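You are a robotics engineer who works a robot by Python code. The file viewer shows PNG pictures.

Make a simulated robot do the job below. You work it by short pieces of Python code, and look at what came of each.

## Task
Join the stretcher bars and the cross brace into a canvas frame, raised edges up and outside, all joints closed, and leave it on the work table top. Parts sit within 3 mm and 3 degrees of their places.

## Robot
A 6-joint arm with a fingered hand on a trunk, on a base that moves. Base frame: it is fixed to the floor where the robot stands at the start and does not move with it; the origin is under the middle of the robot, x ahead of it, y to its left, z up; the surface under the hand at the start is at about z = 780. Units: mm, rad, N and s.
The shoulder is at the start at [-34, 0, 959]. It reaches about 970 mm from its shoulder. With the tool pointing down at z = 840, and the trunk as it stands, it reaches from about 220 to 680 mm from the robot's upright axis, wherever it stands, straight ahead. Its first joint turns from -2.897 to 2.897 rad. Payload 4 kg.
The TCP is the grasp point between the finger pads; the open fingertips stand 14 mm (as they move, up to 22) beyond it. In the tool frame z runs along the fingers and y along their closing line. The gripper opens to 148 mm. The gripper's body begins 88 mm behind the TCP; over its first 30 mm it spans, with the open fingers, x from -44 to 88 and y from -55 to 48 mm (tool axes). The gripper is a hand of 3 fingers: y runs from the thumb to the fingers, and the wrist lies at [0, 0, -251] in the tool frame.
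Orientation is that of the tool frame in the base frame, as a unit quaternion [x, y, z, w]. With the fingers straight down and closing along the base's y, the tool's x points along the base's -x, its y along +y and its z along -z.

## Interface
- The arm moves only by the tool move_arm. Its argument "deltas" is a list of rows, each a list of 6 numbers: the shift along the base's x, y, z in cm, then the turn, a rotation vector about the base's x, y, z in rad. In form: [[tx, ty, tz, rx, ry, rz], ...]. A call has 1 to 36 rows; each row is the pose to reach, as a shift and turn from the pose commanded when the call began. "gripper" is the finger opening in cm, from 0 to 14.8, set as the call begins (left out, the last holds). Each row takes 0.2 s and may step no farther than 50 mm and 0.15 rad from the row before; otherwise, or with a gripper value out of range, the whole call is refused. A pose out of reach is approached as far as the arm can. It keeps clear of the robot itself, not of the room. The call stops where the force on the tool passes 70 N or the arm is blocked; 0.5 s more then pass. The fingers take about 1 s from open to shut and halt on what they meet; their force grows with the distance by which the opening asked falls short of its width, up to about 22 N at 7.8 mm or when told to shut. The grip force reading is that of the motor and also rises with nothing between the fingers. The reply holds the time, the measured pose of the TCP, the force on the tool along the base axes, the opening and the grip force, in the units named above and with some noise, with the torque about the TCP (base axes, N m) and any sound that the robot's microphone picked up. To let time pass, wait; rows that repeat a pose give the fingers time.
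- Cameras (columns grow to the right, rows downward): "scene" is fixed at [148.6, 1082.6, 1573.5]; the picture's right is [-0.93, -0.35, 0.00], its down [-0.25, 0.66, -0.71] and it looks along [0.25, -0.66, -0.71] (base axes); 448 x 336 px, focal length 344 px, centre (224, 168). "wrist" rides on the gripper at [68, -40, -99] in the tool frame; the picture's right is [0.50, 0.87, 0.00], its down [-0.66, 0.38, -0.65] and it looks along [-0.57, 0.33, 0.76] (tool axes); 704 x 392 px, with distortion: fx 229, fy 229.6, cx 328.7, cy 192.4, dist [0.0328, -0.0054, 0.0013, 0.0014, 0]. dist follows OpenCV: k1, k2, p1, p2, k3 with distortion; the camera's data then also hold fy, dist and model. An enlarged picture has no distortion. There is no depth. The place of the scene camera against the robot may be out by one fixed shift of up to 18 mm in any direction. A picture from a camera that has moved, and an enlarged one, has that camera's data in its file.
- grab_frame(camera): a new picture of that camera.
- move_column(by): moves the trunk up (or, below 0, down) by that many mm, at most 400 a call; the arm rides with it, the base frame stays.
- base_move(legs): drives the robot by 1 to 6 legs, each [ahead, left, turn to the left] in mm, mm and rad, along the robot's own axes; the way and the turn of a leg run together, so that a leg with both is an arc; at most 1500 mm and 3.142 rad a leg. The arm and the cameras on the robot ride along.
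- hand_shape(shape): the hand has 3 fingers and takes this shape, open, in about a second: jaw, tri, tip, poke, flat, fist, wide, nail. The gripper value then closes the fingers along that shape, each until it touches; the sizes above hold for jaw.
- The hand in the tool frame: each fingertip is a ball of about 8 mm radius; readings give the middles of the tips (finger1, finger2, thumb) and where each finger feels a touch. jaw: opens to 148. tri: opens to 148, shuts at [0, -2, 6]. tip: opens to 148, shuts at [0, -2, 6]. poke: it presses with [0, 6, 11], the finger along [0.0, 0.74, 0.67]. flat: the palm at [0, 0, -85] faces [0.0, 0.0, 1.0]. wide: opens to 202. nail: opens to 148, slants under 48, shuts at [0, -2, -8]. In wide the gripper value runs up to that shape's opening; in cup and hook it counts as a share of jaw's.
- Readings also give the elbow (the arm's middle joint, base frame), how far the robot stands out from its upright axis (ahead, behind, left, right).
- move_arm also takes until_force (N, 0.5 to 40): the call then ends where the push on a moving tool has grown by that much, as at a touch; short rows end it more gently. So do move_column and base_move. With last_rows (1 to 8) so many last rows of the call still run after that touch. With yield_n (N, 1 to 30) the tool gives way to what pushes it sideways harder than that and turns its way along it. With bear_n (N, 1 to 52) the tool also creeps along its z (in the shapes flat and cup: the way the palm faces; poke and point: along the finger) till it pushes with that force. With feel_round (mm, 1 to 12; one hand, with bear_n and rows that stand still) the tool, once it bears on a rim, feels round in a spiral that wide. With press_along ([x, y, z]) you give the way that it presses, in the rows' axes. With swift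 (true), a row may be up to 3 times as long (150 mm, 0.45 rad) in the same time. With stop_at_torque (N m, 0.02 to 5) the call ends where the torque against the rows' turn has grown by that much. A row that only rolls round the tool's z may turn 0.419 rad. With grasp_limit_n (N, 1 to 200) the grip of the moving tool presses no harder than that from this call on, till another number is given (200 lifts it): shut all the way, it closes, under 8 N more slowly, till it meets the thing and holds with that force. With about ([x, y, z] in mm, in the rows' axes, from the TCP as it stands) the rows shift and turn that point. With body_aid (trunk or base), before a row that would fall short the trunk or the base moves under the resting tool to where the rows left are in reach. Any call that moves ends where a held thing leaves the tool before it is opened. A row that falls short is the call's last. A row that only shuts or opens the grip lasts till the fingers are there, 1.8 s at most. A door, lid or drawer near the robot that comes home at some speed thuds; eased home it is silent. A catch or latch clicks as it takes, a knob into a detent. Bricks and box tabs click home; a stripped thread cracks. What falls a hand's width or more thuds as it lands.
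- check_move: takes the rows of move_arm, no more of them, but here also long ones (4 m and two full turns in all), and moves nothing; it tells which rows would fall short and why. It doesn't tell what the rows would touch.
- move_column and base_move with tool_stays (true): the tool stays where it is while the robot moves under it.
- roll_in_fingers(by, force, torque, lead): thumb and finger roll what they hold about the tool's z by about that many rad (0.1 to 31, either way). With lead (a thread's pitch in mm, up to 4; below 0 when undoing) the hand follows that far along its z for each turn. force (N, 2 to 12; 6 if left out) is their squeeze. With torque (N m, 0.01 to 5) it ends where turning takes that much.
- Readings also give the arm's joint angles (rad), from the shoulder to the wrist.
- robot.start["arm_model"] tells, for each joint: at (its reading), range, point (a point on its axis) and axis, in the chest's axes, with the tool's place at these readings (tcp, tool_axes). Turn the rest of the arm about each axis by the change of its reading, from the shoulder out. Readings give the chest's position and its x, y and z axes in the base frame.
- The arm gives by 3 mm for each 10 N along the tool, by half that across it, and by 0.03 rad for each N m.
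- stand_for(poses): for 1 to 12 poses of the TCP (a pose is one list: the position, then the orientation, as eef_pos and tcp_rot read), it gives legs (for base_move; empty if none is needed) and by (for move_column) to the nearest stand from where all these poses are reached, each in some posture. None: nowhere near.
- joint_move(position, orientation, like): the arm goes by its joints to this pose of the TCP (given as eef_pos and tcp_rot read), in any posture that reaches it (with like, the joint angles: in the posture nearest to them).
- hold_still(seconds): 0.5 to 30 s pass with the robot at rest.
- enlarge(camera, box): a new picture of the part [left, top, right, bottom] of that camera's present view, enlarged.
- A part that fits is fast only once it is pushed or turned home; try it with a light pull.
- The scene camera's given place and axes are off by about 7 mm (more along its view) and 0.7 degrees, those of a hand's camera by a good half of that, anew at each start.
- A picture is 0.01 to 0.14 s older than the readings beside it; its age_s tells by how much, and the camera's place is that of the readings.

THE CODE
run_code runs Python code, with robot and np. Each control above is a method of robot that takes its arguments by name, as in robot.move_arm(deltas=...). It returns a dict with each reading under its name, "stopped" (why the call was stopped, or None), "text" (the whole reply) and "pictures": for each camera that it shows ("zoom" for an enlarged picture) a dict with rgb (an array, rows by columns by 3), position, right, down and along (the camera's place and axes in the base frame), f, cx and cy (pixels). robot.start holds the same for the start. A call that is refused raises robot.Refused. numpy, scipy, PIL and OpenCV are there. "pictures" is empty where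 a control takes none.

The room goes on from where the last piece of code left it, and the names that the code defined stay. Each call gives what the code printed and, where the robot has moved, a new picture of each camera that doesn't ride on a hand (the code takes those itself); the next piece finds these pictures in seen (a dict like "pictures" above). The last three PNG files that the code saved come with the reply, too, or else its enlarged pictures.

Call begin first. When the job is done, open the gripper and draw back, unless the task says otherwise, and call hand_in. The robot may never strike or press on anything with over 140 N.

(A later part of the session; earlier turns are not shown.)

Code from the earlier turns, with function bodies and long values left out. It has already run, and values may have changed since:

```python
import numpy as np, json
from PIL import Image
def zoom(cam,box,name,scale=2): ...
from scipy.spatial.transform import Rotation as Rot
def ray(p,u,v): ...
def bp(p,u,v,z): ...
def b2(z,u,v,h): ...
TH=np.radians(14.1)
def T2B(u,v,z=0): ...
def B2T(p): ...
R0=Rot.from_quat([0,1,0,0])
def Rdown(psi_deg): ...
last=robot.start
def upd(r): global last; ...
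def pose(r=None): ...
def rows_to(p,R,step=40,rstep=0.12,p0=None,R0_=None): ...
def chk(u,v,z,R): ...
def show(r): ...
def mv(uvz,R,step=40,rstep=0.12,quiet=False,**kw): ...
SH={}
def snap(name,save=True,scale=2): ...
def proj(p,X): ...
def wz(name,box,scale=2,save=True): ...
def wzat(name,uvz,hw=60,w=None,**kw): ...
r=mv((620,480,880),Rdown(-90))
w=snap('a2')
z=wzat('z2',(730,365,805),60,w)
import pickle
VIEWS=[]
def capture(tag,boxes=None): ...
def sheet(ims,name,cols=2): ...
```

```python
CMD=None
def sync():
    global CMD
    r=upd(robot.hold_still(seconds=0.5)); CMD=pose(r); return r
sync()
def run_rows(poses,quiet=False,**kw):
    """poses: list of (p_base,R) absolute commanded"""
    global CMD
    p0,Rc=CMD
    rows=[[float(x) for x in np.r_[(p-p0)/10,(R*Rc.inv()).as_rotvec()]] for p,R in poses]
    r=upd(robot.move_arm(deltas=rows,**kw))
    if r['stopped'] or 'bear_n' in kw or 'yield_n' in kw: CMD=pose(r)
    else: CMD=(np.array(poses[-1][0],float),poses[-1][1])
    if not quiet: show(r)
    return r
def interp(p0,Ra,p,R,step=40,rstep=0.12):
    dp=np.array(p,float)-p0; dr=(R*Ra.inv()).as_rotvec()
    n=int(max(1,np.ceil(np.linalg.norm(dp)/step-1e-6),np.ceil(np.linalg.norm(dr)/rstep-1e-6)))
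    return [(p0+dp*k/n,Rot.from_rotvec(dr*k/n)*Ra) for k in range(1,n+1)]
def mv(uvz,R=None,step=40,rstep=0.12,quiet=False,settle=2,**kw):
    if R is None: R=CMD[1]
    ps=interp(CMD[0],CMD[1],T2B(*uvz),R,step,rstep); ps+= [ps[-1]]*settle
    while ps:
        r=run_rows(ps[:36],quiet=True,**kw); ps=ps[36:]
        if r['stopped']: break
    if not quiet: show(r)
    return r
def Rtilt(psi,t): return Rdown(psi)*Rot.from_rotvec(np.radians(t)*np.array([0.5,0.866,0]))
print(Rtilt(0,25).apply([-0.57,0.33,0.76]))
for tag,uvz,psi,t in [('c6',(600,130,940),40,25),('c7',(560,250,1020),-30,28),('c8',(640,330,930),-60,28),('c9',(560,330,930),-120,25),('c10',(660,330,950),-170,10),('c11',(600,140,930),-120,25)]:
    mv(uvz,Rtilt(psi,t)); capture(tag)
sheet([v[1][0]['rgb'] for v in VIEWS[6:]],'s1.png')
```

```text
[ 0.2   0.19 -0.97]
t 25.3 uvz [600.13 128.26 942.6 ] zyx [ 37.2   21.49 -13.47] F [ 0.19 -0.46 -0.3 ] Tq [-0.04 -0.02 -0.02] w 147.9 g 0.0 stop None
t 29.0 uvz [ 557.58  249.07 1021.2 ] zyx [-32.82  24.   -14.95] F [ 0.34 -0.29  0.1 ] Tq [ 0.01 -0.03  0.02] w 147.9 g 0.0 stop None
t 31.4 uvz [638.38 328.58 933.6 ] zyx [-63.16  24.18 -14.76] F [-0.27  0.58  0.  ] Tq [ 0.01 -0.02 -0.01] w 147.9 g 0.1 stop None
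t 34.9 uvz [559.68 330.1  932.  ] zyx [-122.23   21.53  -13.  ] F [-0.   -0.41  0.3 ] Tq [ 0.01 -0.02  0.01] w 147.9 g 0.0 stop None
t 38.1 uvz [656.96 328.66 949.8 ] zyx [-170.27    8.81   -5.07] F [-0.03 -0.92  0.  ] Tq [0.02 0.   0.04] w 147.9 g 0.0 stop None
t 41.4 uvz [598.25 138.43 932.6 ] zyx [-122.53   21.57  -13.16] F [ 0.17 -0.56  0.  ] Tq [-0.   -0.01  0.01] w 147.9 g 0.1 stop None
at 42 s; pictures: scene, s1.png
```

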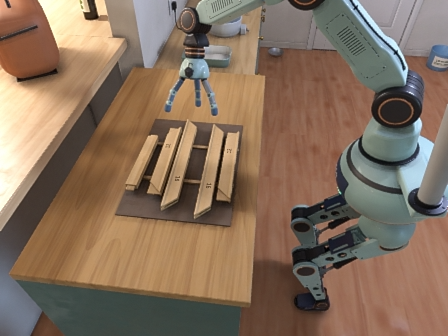

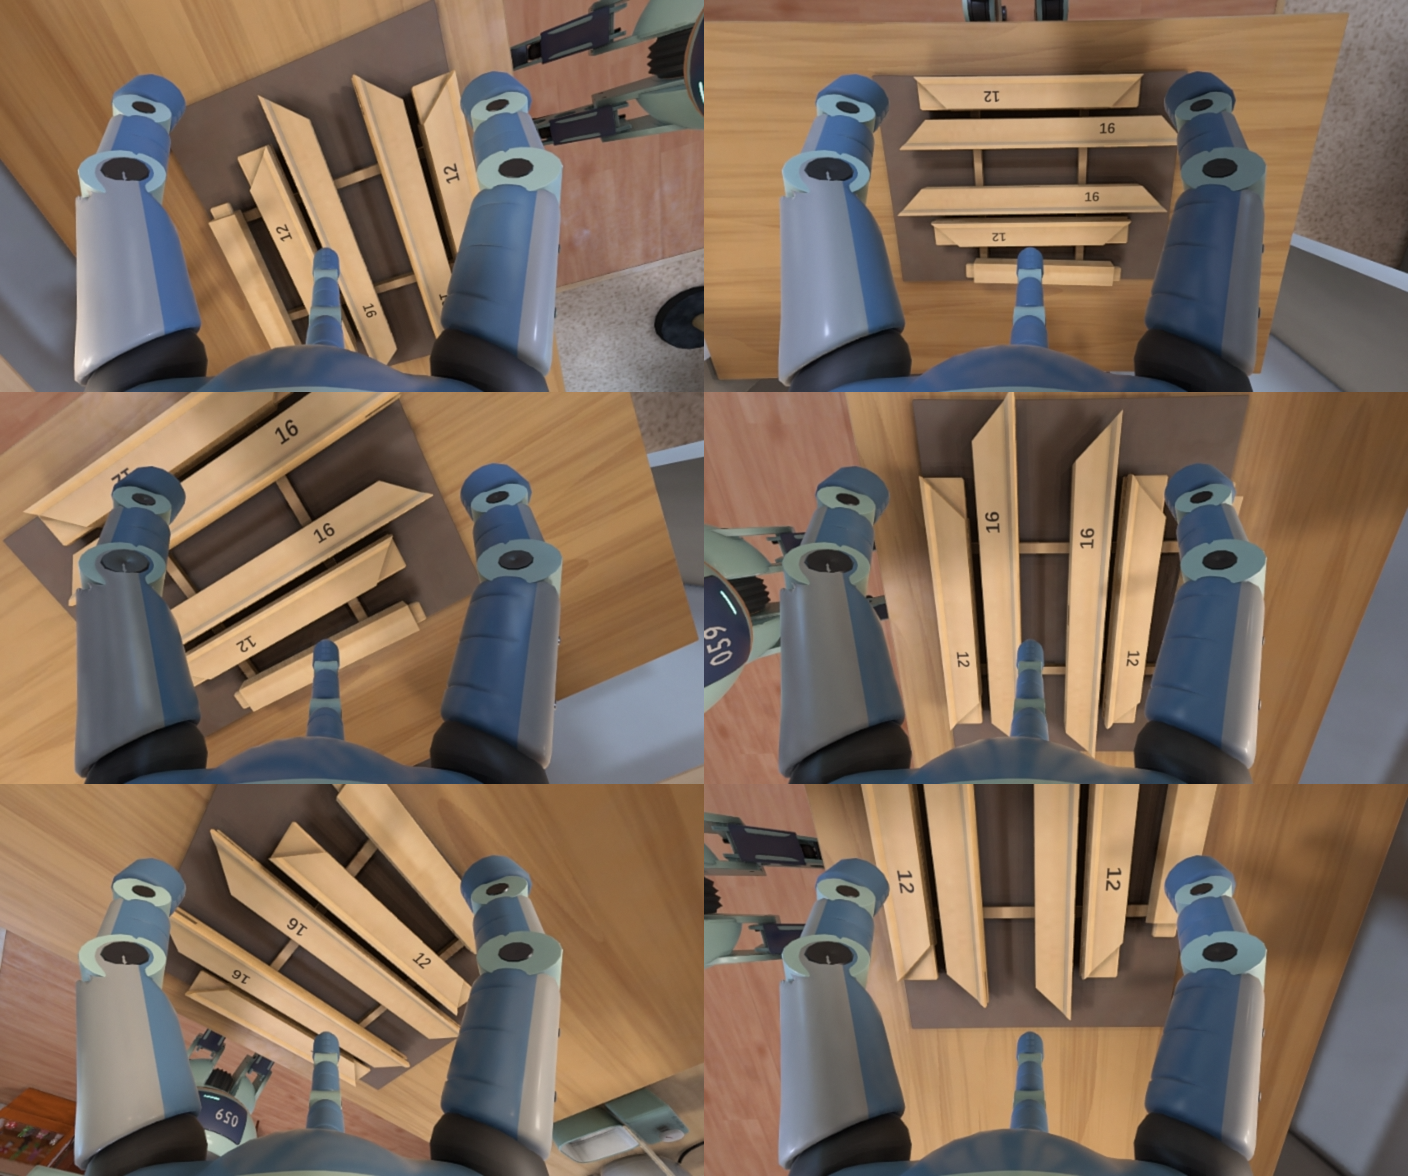

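```python
src=r'''
import numpy as np, cv2
from scipy.spatial import ConvexHull
from scipy.spatial.transform import Rotation as Rot
from scipy.ndimage import map_coordinates, gaussian_filter
def prism(poly,z0,z1): return np.array([[x,y,z] for z in (z0,z1) for x,y in poly],float)
def loop(pts): return [(pts[i],pts[(i+1)%len(pts)]) for i in range(len(pts))]
def geom(kind,D):
    """local: x along, y across (0 = middle of the width, +y inner side), z from the underside"""
    W,T,z1,z2=D['W'],D['T'],D['z1'],D['z2']; E=[];P=[]
    if kind in 'LS':
        h=D[kind]/2; o=-W/2; i=W/2
        tr=[(-h,o),(h,o),(h-W,i),(-h+W,i)]
        lw,lb,lh=D['lw'],D['lb'],D['lh']
        lip=np.array([[s*(h-a),o+a,z] for s in(-1,1) for a,z in((0,T),(0,T+lh),(lw,T+lh),(lb,T))])
        P=[prism(tr,0,z1),prism(tr,z2,T),lip]
        E+=loop([(x,y,0) for x,y in tr])
        E+=[((-h+W,i,T),(h-W,i,T)),((-h,o,T+lh),(h,o,T+lh)),((-h+lw,o+lw,T+lh),(h-lw,o+lw,T+lh)),((-h+lb,o+lb,T),(h-lb,o+lb,T))]
        for s in(-1,1):
            E+=[((s*(h-W),i,T),(s*(h-lb),o+lb,T)),((s*h,o,T+lh),(s*(h-lw),o+lw,T+lh)),((s*h,o,0),(s*h,o,z1)),((s*h,o,z2),(s*h,o,T+lh)),((s*(h-W),i,0),(s*(h-W),i,T))]
        if kind=='L':
            P.append(prism([(-h+W,o),(h-W,o),(h-W,i),(-h+W,i)],z1,z2))
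            for s in(-1,1):
                for z in(z1,z2): E+=[((s*h,o,z),(s*(h-W),i,z))]
            m=D['mw']/2
            E+=loop([(-m,i,z1),(m,i,z1),(m,i,z2),(-m,i,z2)])
        else:
            t=h-D['te']; ti=i-D['ti']; a,b=z1+D['tc'],z2-D['tc']
            P.append(prism([(-t,o),(t,o),(t,ti),(-t,ti)],a,b))
            for s in(-1,1):
                for z in(a,b): E+=[((s*t,o+3,z),(s*t,ti,z)),((s*t,ti,z),(s*(h-W+3),ti,z))]
    elif kind=='B':
        h=D['B']/2; w=D['BW']/2; T=D['BT']; z0=D['B0']
        re=[(-h,-w),(h,-w),(h,w),(-h,w)]; P=[prism(re,z0,T)]
        E+=loop([(x,y,z0) for x,y in re])+loop([(x,y,T) for x,y in re])+[((x,y,z0),(x,y,T)) for x,y in re]
        t=h+D['bl']; tw=D['bw']/2; a,b=z1+D['tc'],z2-D['tc']
        P.append(prism([(-t,-tw),(t,-tw),(t,tw),(-t,tw)],a,b))
        for s in(-1,1):
            for z in(a,b): E+=[((s*t,-tw+2,z),(s*t,tw-2,z))]
            for z in(a-0.5,b+0.5): E+=[((s*(h+1),q*tw,z),(s*(t-3),q*tw,z)) for q in(-1,1)]
    elif kind=='M':
        a,b=D['MA']/2,D['MB']/2; re=[(-a,-b),(a,-b),(a,b),(-a,b)]
        P=[prism(re,0,D['MT'])]; E=loop([(x,y,0) for x,y in re])+loop([(x,y,D['MT']) for x,y in re])
    return np.array(E,float),P
def place(X,q):
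    """q: u,v,z,yaw[,roll,pitch] (deg)"""
    R=Rot.from_euler('ZYX',[q[3],q[5] if len(q)>4 else 0,q[4] if len(q)>4 else 0],degrees=True).as_matrix()
    return X@R.T+np.array(q[:3])
def project(c,X):
    Y=(X-c['p'])@c['R']; zz=np.maximum(Y[:,2],1e-3); x=Y[:,0]/zz; y=Y[:,1]/zz
    if c['dist'] is not None:
        k1,k2,p1,p2,k3=c['dist']; r2=np.minimum(x*x+y*y,5); g=1+k1*r2+k2*r2*r2
        x,y=x*g+2*p1*x*y+p2*(r2+2*x*x), y*g+p1*(r2+2*y*y)+2*p2*x*y
    return np.stack([c['f']*x+c['cx'],c['fy']*y+c['cy']],1),Y[:,2]
def visible(o,X,hulls,eps=0.25):
    vis=np.ones(len(X),bool); d=o-X; n=np.linalg.norm(d,axis=1); d=d/n[:,None]
    for eq in hulls:
        a=X@eq[:,:3].T+eq[:,3]+eps; b=d@eq[:,:3].T
        with np.errstate(divide='ignore',invalid='ignore'): t=-a/b
        t0=np.where(b<-1e-9,t,-np.inf).max(1); t1=np.where(b>1e-9,t,np.inf).min(1)
        par=((np.abs(b)<=1e-9)&(a>0)).any(1)
        vis&=~((np.maximum(t0,0)<np.minimum(t1,n))&~par)
    return vis
def samples(kind,D,ds=4.0):
    E,_=geom(kind,D); idx=[];tt=[]
    for k,(a,b) in enumerate(E):
        l=np.linalg.norm(b-a); dd=ds if l>70 else ds/3
        n=max(2,int(l/dd)); m=min(0.3,1.5/l)
        idx+=[k]*n; tt+=list(np.linspace(m,1-m,n))
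    return np.array(idx),np.array(tt)
def pts_of(kind,D,q,idx,tt):
    E,_=geom(kind,D); a=E[idx,0]; b=E[idx,1]; X=a+(b-a)*tt[:,None]
    return place(X,q),place(X+(b-a)/np.linalg.norm(b-a,axis=1)[:,None]*0.5,q)
def hulls_of(parts,D):
    return [ConvexHull(place(p,q)).equations for n,q in parts.items() for p in geom(n[0],D)[1]]
'''
open('mdl.py','w').write(src); exec(src)
RT=Rot.from_euler('z',-TH).as_matrix()
CAL=np.zeros(6)  # camera-frame shift mm, rotvec
def cam_of(p,cal=None,extra=None):
    cal=CAL if cal is None else cal
    Rm=np.stack([p['right'],p['down'],p['along']],1).astype(float); U,_,Vt=np.linalg.svd(Rm); Rm=RT@U@Vt
    pos=RT@np.array(p['position'],float)
    if p.get('scene'): cal=CALS
    pos=pos+Rm@cal[:3]; Rm=Rm@Rot.from_rotvec(cal[3:6]).as_matrix()
    if extra is not None:
        pos=pos+Rm@extra[:3]; Rm=Rm@Rot.from_rotvec(extra[3:6]).as_matrix()
    return dict(p=pos,R=Rm,f=p['f'],fy=p.get('fy',p['f']),cx=p['cx']-PO,cy=p['cy']-PO,dist=p.get('dist'))
PO=0.0; CALS=np.zeros(6)
def overlay(p,parts,D,scale=2,extra=None,cal=None):
    c=cam_of(p,cal,extra); im=cv2.resize(p['rgb'],None,fx=scale,fy=scale,interpolation=cv2.INTER_CUBIC); H=hulls_of(parts,D)
    for n,q in parts.items():
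        idx,tt=samples(n[0],D,2.0); X,_=pts_of(n[0],D,q,idx,tt); uv,z=project(c,X); ok=visible(c['p'],X,H)&(z>10)
        for x,y in (uv[ok]+0.5)*scale-0.5:
            if 0<=x<im.shape[1] and 0<=y<im.shape[0]: cv2.circle(im,(int(round(x)),int(round(y))),1,(255,0,0),-1)
    return im
def tri(obs):
    A=np.zeros((3,3));b=np.zeros(3)
    for p,u,v in obs:
        o,d=ray(p,u,v); M=np.eye(3)-np.outer(d,d); A+=M;b+=M@o
    return B2T(np.linalg.solve(A,b))
V=dict(VIEWS)
print('L2 inner left',tri([(SH['z1'],130,123),(V['c8'][0],379,482-392),(V['c7'][0],1145-704,184)]))
print('L2 inner right',tri([(V['c6'][0],308,119),(V['c7'][0],922-704,188),(V['c11'][0],1036-704,983-784)]))
print('L2 tip l',tri([(SH['z1'],467,55),(V['c8'][0],433,494-392),(V['c7'][0],1167-704,211)]))
print('L2 tip r',tri([(V['c6'][0],258,96),(V['c7'][0],898-704,215),(V['c11'][0],1070-704,1019-784)]))
p=V['c7'][0]
for n,(x,y) in dict(S1a=(914,77),S1b=(1143,74),L1a=(900,149),L1i=(924,120),L1j=(1160,115),S2a=(932,221),S2b=(1131,217),Ba=(974,262),Bb=(1115,264),Bc=(974,282),Bd=(1113,285)).items(): print(n,B2T(bp(p,x-704,y,815)))
print('mat',tri([(V['c0'][0],444,186),(V['c8'][0],474,593-392)]),tri([(V['c1'][0],941-704,9),(V['c6'][0],434,1)]) )
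sheet([V['c7'][1]['rgb'],V['c7'][2]['rgb'],V['c1'][1]['rgb'],V['c1'][2]['rgb']],'s1.png')
print([ (k,v) for k,v in V['c7'][1].items() if k!='rgb'])
```

```text
L2 inner left [601.09 410.63 810.63]
L2 inner right [604.78  85.59 810.15]
L2 tip l [640.23 449.22 811.93]
L2 tip r [643.97  47.17 816.39]
S1a [454.53  90.87 815.  ]
S1b [452.77 391.14 815.  ]
L1a [547.17  59.67 815.  ]
L1i [508.22  97.6  815.  ]
L1j [503.74 419.49 815.  ]
S2a [654.25  93.55 815.  ]
S2b [648.91 394.04 815.  ]
Ba [722.76 153.09 815.  ]
Bb [726.4  375.59 815.  ]
Bc [757.87 151.11 815.  ]
Bd [763.27 374.83 815.  ]
mat [779.58 465.54 771.29] [ 619.82  355.86 1245.05]
[('position', array([ 459.2,  370.8, 1145.6])), ('right', array([-0.24,  0.97, -0.  ])), ('down', array([0.95, 0.23, 0.22])), ('along', array([ 0.22,  0.05, -0.98])), ('f', 544.2), ('cx', 349.9), ('cy', 449.2), ('age_s', 0.022), ('eef', [480.1, 377.1, 1021.1]), ('rot', [0.136, 0.961, -0.091, -0.225]), ('box', [180, 0, 480, 167])]
at 42 s; pictures: s1.png
```

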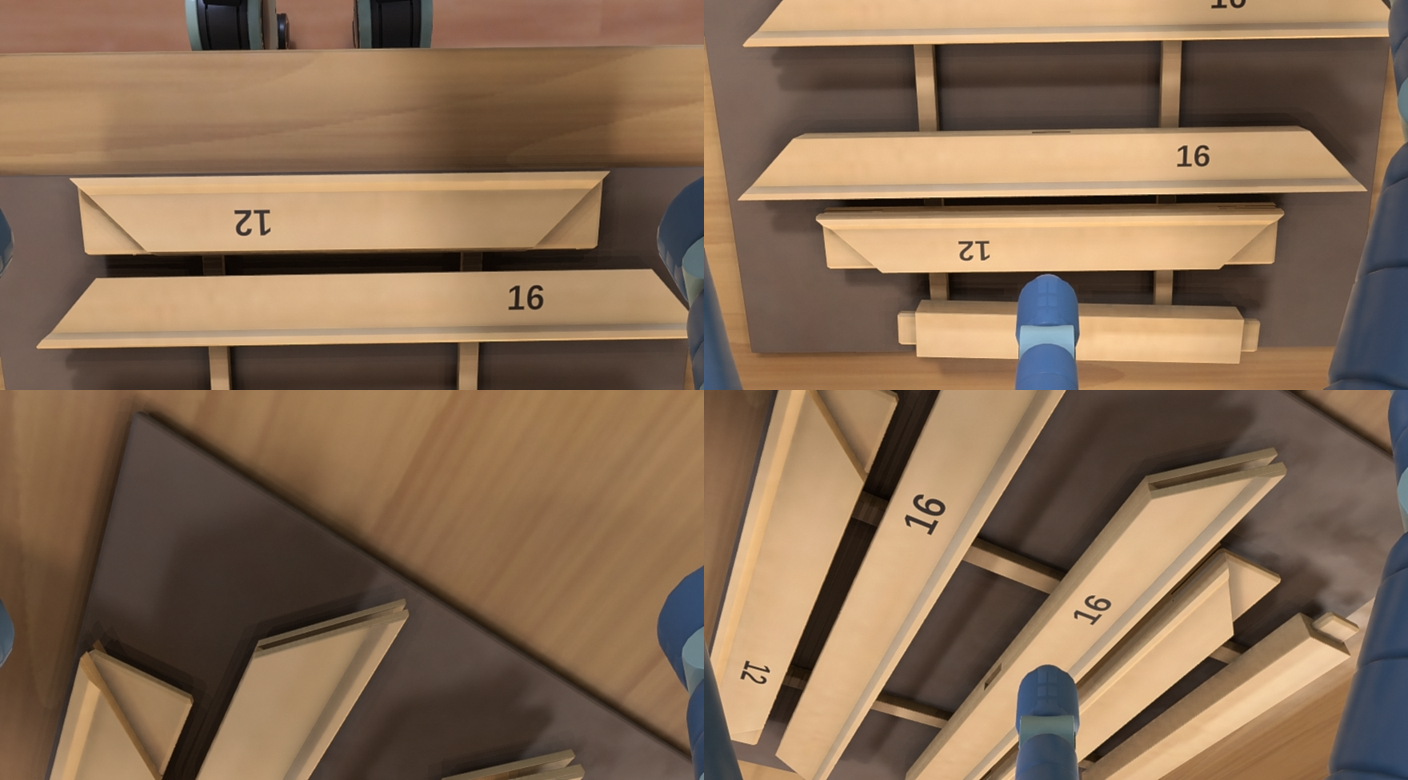

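```python
src2=r'''
from scipy.optimize import least_squares
def prep(p):
    if '_g' not in p:
        im=p['rgb'].astype(np.float32); p['_g']=[gaussian_filter(im[...,k],0.8) for k in range(3)]
        m=(im[...,2]>im[...,0]+12).astype(np.uint8)
        m=cv2.morphologyEx(m,cv2.MORPH_OPEN,np.ones((5,5),np.uint8))
        if p.get('polys'):
            c=cam_of(p,np.zeros(6)); 
            for poly in p['polys']:
                uv,_=project(dict(c,p=np.zeros(3),R=np.eye(3)),poly); cv2.fillPoly(m,[np.round(uv).astype(np.int32)],1)
        p['_m']=cv2.dilate(m,np.ones((11,11),np.uint8))
    return p
def match(p,c,parts,D,names,rng_mm,occl=None,ds=4.0,minrng=2.0,thr=2.0):
    prep(p); H=hulls_of(dict(parts,**(occl or {})),D); out={}; h,w=p['rgb'].shape[:2]
    for n in names:
        q=parts[n]; idx,tt=samples(n[0],D,ds); X,X2=pts_of(n[0],D,q,idx,tt)
        uv,z=project(c,X); uv2,_=project(c,X2); t=uv2-uv; t/=np.linalg.norm(t,axis=1)[:,None]+1e-9; nr=np.stack([-t[:,1],t[:,0]],1)
        ok=visible(c['p'],X,H)&(z>20)&(uv[:,0]>4)&(uv[:,0]<w-5)&(uv[:,1]>4)&(uv[:,1]<h-5)
        ii=np.where(ok)[0]; ii=ii[p['_m'][uv[ii,1].astype(int),uv[ii,0].astype(int)]==0]
        if len(ii)==0: continue
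        rg=np.maximum(rng_mm*c['f']/z[ii],minrng); S=np.linspace(-1,1,41)[None]*(rg[:,None]+1)
        g=0
        for ch in p['_g']:
            pr=0
            for a in(-1.5,0,1.5):
                P=uv[ii,None]+nr[ii,None]*S[...,None]+a*t[ii,None]
                pr=pr+(map_coordinates(ch,[P[...,1]+.5*nr[ii,None,1],P[...,0]+.5*nr[ii,None,0]],order=1,mode='nearest')-map_coordinates(ch,[P[...,1]-.5*nr[ii,None,1],P[...,0]-.5*nr[ii,None,0]],order=1,mode='nearest'))/3
            g=g+pr**2
        g=np.sqrt(g/3); pk=np.zeros_like(g,bool); pk[:,1:-1]=(g[:,1:-1]>=g[:,:-2])&(g[:,1:-1]>g[:,2:])
        sc_=np.where(pk,np.sqrt(g)*np.exp(-0.7*(S/rg[:,None])**2),0); k=sc_.argmax(1); ar=np.arange(len(ii)); good=(sc_[ar,k]>0)&(g[ar,k]>thr)
        k=np.clip(k,1,39); gk=g[ar,k]
        wn=np.exp(-0.5*((S-S[ar,k][:,None])/0.8)**2)*np.maximum(g-0.6*gk[:,None],0); s=(wn*S).sum(1)/(wn.sum(1)+1e-9)
        ii=ii[good]; s=s[good]
        if len(ii): out[n]=dict(idx=idx[ii],tt=tt[ii],uv=uv[ii]+nr[ii]*s[:,None],nr=nr[ii],w=np.clip(gk[good]/10,0.25,1))
    return out
def fit(pics,parts,D,free,dims=(),cal=False,rngs=(4,2,1),viewx=None,ds=4.0,verbose=True,occl=None,tie=None):
    """free: {name:[indices]}; viewx: (sigma mm, sigma rad) for per-view pose noise"""
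    global CAL
    parts={k:np.array(v,float) for k,v in parts.items()}; D=dict(D)
    groups=sorted(set(p.get('grp',i) for i,p in enumerate(pics)),key=str); gi=[groups.index(p.get('grp',i)) for i,p in enumerate(pics)]
    keys=[(n,i) for n in free for i in free[n]]
    x=np.r_[[parts[n][i] for n,i in keys],[D[d] for d in dims],CAL*[1,1,1,200,200,200] if cal else [],np.zeros(6*len(groups)) if viewx else []]
    def unpack(x):
        P={k:v.copy() for k,v in parts.items()}; DD=dict(D); j=0
        for n,i in keys: P[n][i]=x[j]; j+=1
        for d in dims: DD[d]=x[j]; j+=1
        if tie: tie(P,DD)
        cl=CAL
        if cal: cl=x[j:j+6]/[1,1,1,200,200,200]; j+=6
        ex=x[j:].reshape(-1,6)*np.r_[[viewx[0]]*3,[viewx[1]]*3] if viewx else [None]*len(groups)
        return P,DD,cl,ex,x[j:]
    for rg in rngs:
        P,DD,cl,ex,_=unpack(x)
        Ms=[match(p,cam_of(p,cl,ex[gi[k]]),P,DD,list(free),rg,occl,ds) for k,p in enumerate(pics)]
        def res(x):
            P,DD,cl,ex,pr=unpack(x); o=[]; G={n:place(geom(n[0],DD)[0],P[n]) for n in free}
            for k,p in enumerate(pics):
                if not Ms[k]: continue
                c=cam_of(p,cl,ex[gi[k]])
                for n,m in Ms[k].items():
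                    a=G[n][m['idx'],0]; X=a+(G[n][m['idx'],1]-a)*m['tt'][:,None]
                    o.append(((project(c,X)[0]-m['uv'])*m['nr']).sum(1)*m['w'])
            return np.concatenate(o),pr
        for it in range(3):
            r0,pr=res(x); J=np.stack([(res(x+np.eye(len(x))[j]*0.02)[0]-r0)/0.02 for j in range(len(x))],1)
            dx=np.zeros(len(x)); Pm=np.zeros(len(x)); 
            if len(pr): Pm[-len(pr):]=3.0
            for _ in range(8):
                r=r0+J@dx; wt=1/(1+(r/max(0.4,rg*0.4))**2)
                A=J.T@(J*wt[:,None])+np.diag(Pm+0.02); dx=-np.linalg.solve(A,J.T@(wt*r0)+Pm*x)
            x=x+dx
            if np.abs(dx).max()<0.05 or len(x)>40: break
        r0,pr=res(x)
        if verbose: print('rng',rg,'n',len(r0),'med',np.round(np.median(np.abs(r0)),3),'inl',np.round(np.mean(np.abs(r0)<1),2))
    P,DD,cl,ex,_=unpack(x)
    if cal: CAL=cl
    fit.ex={g:ex[i] for i,g in enumerate(groups)}; fit.sd=dict(zip([f'{n}{i}' for n,i in keys]+list(dims),np.round(np.sqrt(np.diag(np.linalg.inv(A))),2)))
    return P,DD
'''
open('mdl2.py','w').write(src2); exec(src2)
PO=0.5
def poly_dirs(pl):
    K=np.array([[229,0,328.7],[0,229.6,192.4],[0,0,1]]); xy=cv2.undistortPoints(np.array(pl,float)[None],K,np.array([0.0328,-0.0054,0.0013,0.0014,0]))[0]
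    return np.c_[xy,np.ones(len(xy))]
OPEN=[poly_dirs(p) for p in ([(112,95),(128,73),(165,73),(187,95),(172,135),(168,200),(203,300),(210,392),(75,392),(75,160)],[(460,92),(478,71),(515,71),(533,95),(564,165),(562,392),(428,392),(442,300),(476,185)],[(312,260),(320,247),(335,247),(341,262),(345,345),(440,385),(200,385),(306,345)])]
pics=[]
for tag,ps in VIEWS:
    for p in ps: p['grp']=tag; p['polys']=OPEN
    pics+=ps
D=dict(L=406.4,S=304.8,W=40,T=18,z1=6,z2=12,lw=5,lb=10,lh=3.5,mw=26,te=1,ti=0.5,tc=1,B=224.8,BW=35,BT=18,B0=0,bl=12,bw=24,MA=336,MB=456,MT=5)
parts=dict(L1=[526,259,793,90.7],L2=[622.5,248,793,90.6],S1=[473,241,793,-89.7],S2=[671,244,793,-89],B=[744,263.5,793,88.9],M=[614,238,776,0])
sheet([overlay(V[t][i],parts,D,1) for t,i in [('c7',1),('c7',2),('c1',2),('c6',1),('c5',1),('c10',2)]],'s1.png')
```

```text
at 42 s; pictures: s1.png
```

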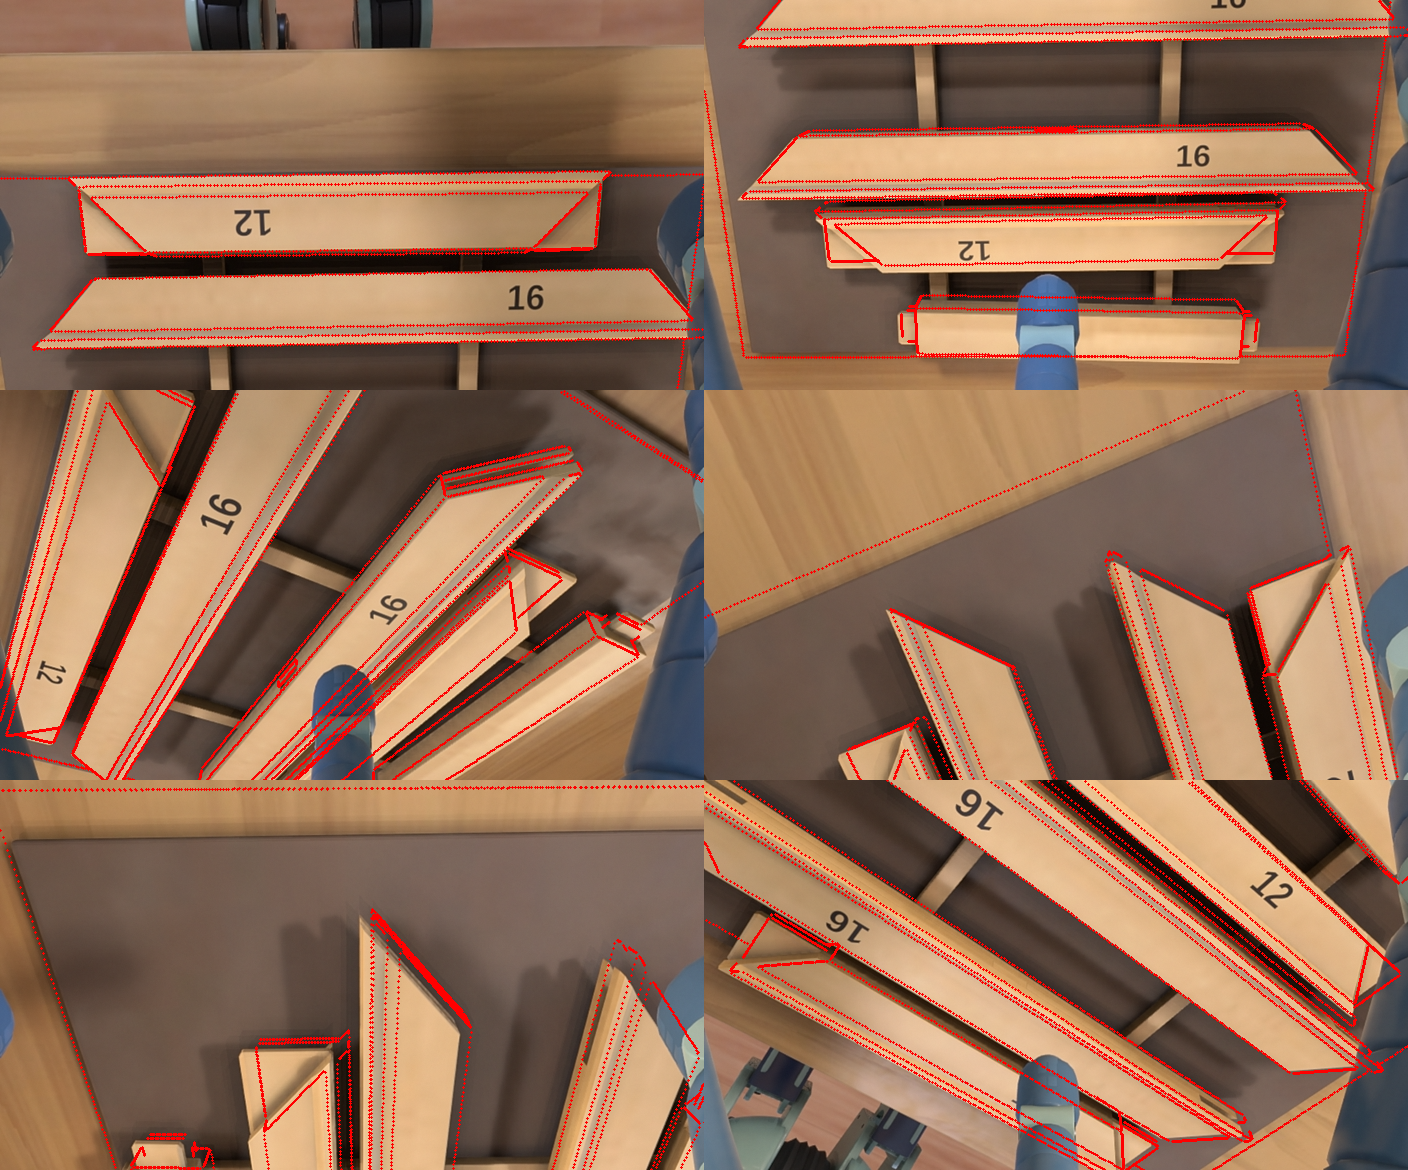

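```python
import time
t0=time.time()
parts['S2'][0]=674; parts['M']=[614,243,778,0.3]; D['MB']=450
def tie(P,DD):
    for n in('L2','S1','S2','B'): P[n][2]=P['L1'][2]
free={n:[0,1,3] for n in parts}; free['L1']=[0,1,2,3]; free['M']=[0,1,2,3]
P1,D1=fit(pics,parts,D,free,dims=['MA','MB'],cal=True,rngs=(8,6,4,3,2),ds=8,tie=tie)
print(P1,D1,CAL[:3],np.degrees(CAL[3:]),time.time()-t0)
sheet([overlay(V[t][i],P1,D1,1) for t,i in [('c7',1),('c7',2),('c1',2),('c6',1),('c5',1),('c10',2)]],'s1.png')
```

```text
rng 8 n 27374 med 1.368 inl 0.4
rng 6 n 27332 med 1.051 inl 0.48
rng 4 n 27219 med 0.864 inl 0.56
rng 3 n 27002 med 0.752 inl 0.61
rng 2 n 26755 med 0.688 inl 0.64
{'L1': array([526.64, 265.51, 795.29,  90.38]), 'L2': array([624.33, 247.99, 795.29,  90.32]), 'S1': array([473.24, 246.16, 795.29, -89.84]), 'S2': array([676.98, 247.29, 795.29, -89.89]), 'B': array([747.7 , 266.52, 795.29,  88.07]), 'M': array([609.57, 247.07, 782.86,   0.15])} {'L': 406.4, 'S': 304.8, 'W': 40, 'T': 18, 'z1': 6, 'z2': 12, 'lw': 5, 'lb': 10, 'lh': 3.5, 'mw': 26, 'te': 1, 'ti': 0.5, 'tc': 1, 'B': 224.8, 'BW': 35, 'BT': 18, 'B0': 0, 'bl': 12, 'bw': 24, 'MA': np.float64(326.6815571028536), 'MB': np.float64(448.78781990846085), 'MT': 5} [ 1.68  1.63 -0.99] [0.16 0.11 0.43] 19.600716590881348
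at 42 s; pictures: s1.png
```

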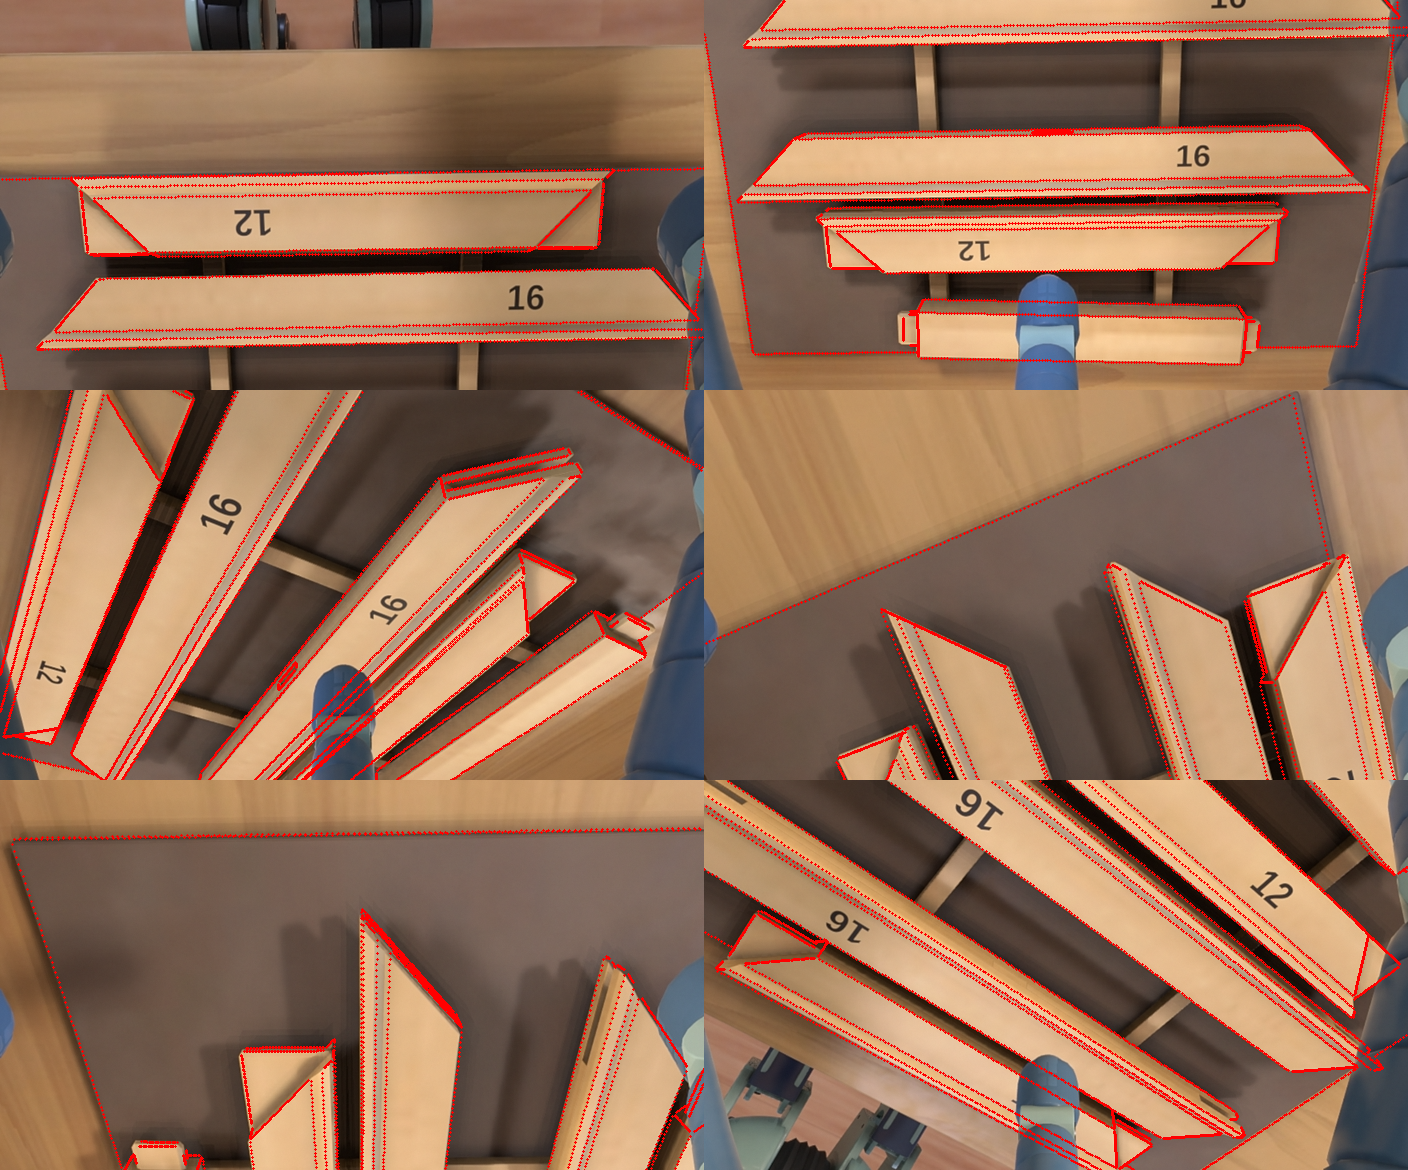

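```python
t0=time.time()
P2,D2=fit(pics,P1,D1,free,dims=['MA','MB'],cal=True,rngs=(3,2),ds=8,tie=tie,viewx=(0.15,0.0006))
P2,D2=fit(pics,P2,D2,free,dims=['MA','MB','MT','W','T','z1','z2','lw','lb','lh','mw','te','ti','tc','B','BW','BT','bl','bw','L','S'],cal=True,rngs=(2,1.5,1,1,0.7),ds=8,tie=tie,viewx=(0.15,0.0006))
print(P2,{k:round(float(v),2) for k,v in D2.items()},CAL[:3],np.degrees(CAL[3:]),time.time()-t0)
for g,e in fit.ex.items(): print(g,e[:3],np.degrees(e[3:]))
sheet([overlay(V[t][i],P2,D2,1,fit.ex[t]) for t,i in [('c7',1),('c7',2),('c1',2),('c6',1),('c5',1),('c10',2)]],'s1.png')
sheet([overlay(SH[k],P2,D2,2,fit.ex['c0']) for k in('z1','z2')],'s2.png',1)
```

```text
rng 3 n 27013 med 0.413 inl 0.75
rng 2 n 26951 med 0.363 inl 0.79
rng 2 n 26715 med 0.248 inl 0.88
rng 1.5 n 27199 med 0.232 inl 0.9
rng 1 n 28422 med 0.226 inl 0.91
rng 1 n 28398 med 0.223 inl 0.91
rng 0.7 n 28335 med 0.222 inl 0.91
{'L1': array([525.93, 265.39, 796.25,  90.32]), 'L2': array([623.93, 248.68, 796.25,  90.3 ]), 'S1': array([472.82, 246.06, 796.25, -89.88]), 'S2': array([677.19, 247.12, 796.25, -89.9 ]), 'B': array([747.47, 266.23, 796.25,  88.05]), 'M': array([609.65, 246.94, 787.49,   0.08])} {'L': 405.26, 'S': 304.16, 'W': 39.55, 'T': 18.15, 'z1': 6.47, 'z2': 12.46, 'lw': 4.4, 'lb': 8.53, 'lh': 3.0, 'mw': 24.85, 'te': -0.21, 'ti': -0.08, 'tc': 1.77, 'B': 224.68, 'BW': 33.7, 'BT': 17.98, 'B0': 0.0, 'bl': 14.17, 'bw': 24.32, 'MA': 328.01, 'MB': 450.41, 'MT': 0.0} [ 2.39  2.66 -2.52] [ 0.25 -0.03  0.42] 30.644768238067627
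c0 [ 0.21 -0.4  -0.07] [ 0.08  0.05 -0.01]
c1 [-0.23  0.01  0.4 ] [ 0.06 -0.06 -0.  ]
c10 [ 0.12  0.03 -0.28] [-0.03  0.04 -0.03]
c11 [-0.18  0.17 -0.26] [-0.04 -0.04 -0.01]
c2 [-0.02  0.35 -0.26] [-0.12 -0.   -0.01]
c3 [-0.24  0.3   0.32] [-0.07 -0.05  0.02]
c4 [ 0.18 -0.25 -0.11] [0.04 0.05 0.03]
c5 [ 0.38 -0.27  0.21] [0.09 0.07 0.03]
c6 [-0.45  0.31  0.26] [-0.08 -0.11  0.01]
c7 [ 0.39 -0.14 -0.08] [ 0.03  0.15 -0.05]
c8 [-0.3  -0.16 -0.4 ] [ 0.05 -0.11 -0.  ]
c9 [0.15 0.05 0.27] [-0.02  0.02  0.03]
at 42 s; pictures: s1.png, s2.png
```

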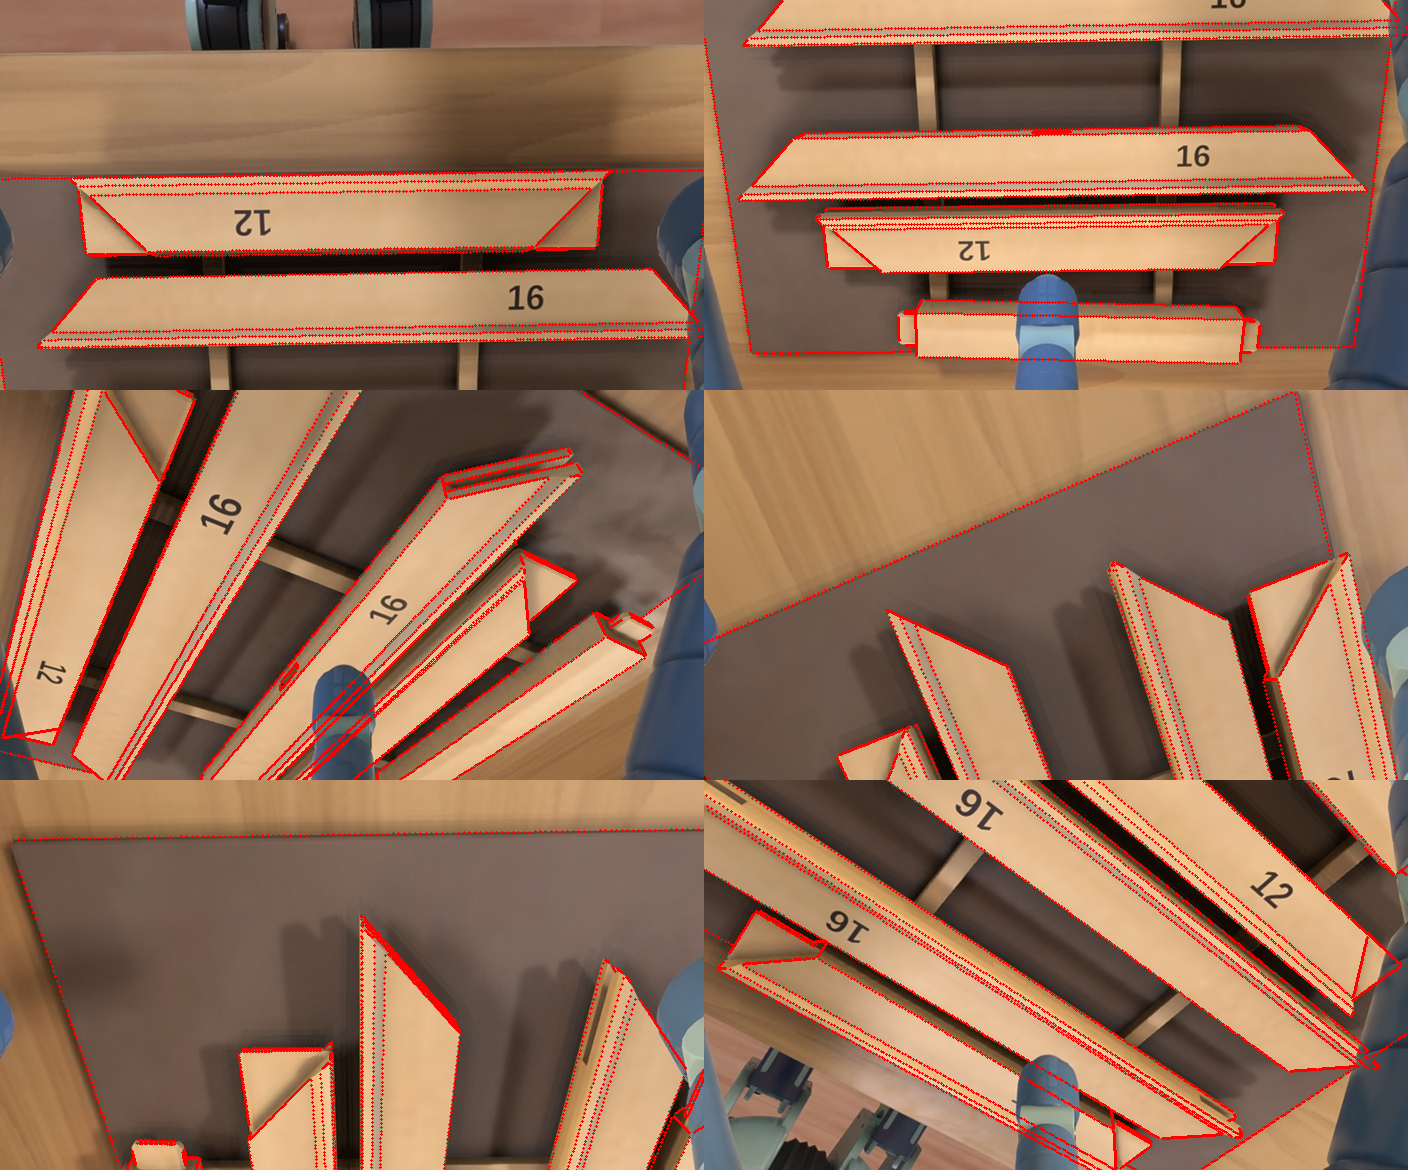

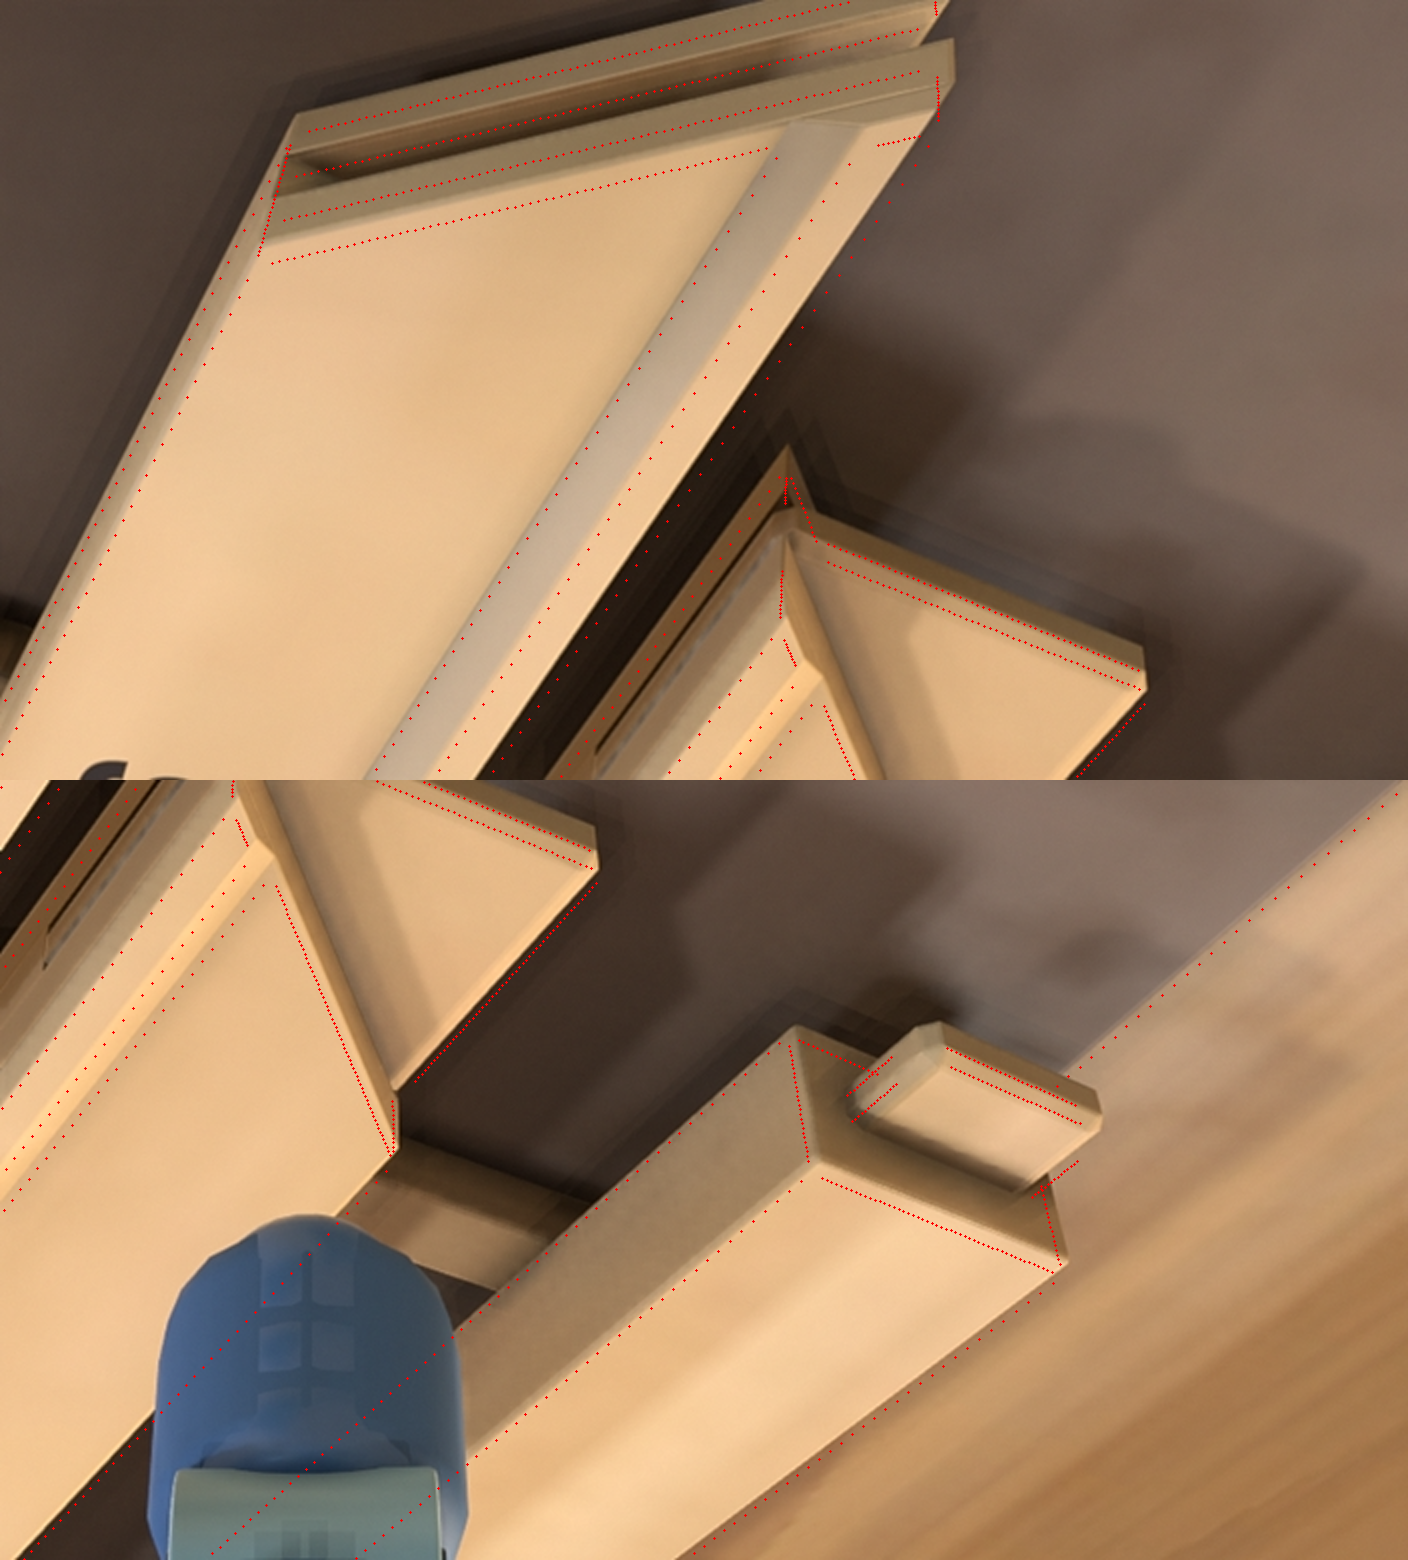

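```python
D=dict(D2); D.update(L=405.6,S=304.4,W=39.7,T=18.0,z1=6.0,z2=12.0,te=0,ti=0,tc=1.3,MT=0.01)
PARTS={k:np.array(v) for k,v in P2.items()}
pickle.dump((PARTS,D,CAL),open('state0.pkl','wb'))
mv((560,-30,880),Rdown(-90))
for g in (12,9,7,6,5,4,3,1.5,0):
    r=run_rows([CMD]*3,gripper=g,quiet=True); print(g,r['width'],r['fingertips'],r['grip_force'])
r=run_rows([CMD]*3,gripper=4,quiet=True)
w=snap('a3')
```

```text
t 44.1 uvz [555.86 -31.98 883.4 ] zyx [-89.72   0.23   0.11] F [-0.75  0.7  -0.8 ] Tq [-0.02 -0.04 -0.02] w 147.9 g 0.0 stop None
12 117.3 [[58.2, 33.8, 5.8], [-57.7, 32.9, 6.1], [0.0, -68.5, 6.5]] 0.0
9 90.5 [[45.5, 26.0, 5.9], [-45.8, 25.8, 5.2], [-0.1, -53.2, 6.4]] 0.0
7 69.8 [[37.5, 21.2, 6.4], [-37.3, 21.1, 6.0], [-0.4, -42.1, 6.0]] 0.1
6 59.4 [[32.1, 18.9, 5.4], [-32.9, 19.6, 5.5], [0.5, -38.2, 5.6]] 0.0
5 48.8 [[28.5, 16.6, 5.9], [-28.3, 16.8, 5.3], [-0.3, -32.8, 6.2]] 0.0
4 40.5 [[25.0, 14.0, 6.3], [-23.7, 13.9, 6.8], [0.1, -27.0, 5.9]] 0.1
3 28.9 [[18.8, 10.7, 6.4], [-19.2, 11.2, 4.9], [-0.8, -23.6, 6.3]] 0.0
1.5 14.4 [[12.1, 6.8, 4.9], [-13.1, 7.4, 5.2], [0.0, -13.7, 7.1]] 0.1
0 0.0 [[5.1, 4.0, 5.1], [-4.9, 4.3, 6.8], [1.0, -4.3, 5.5]] 22.5
at 58 s; pictures: scene, a3.png
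```

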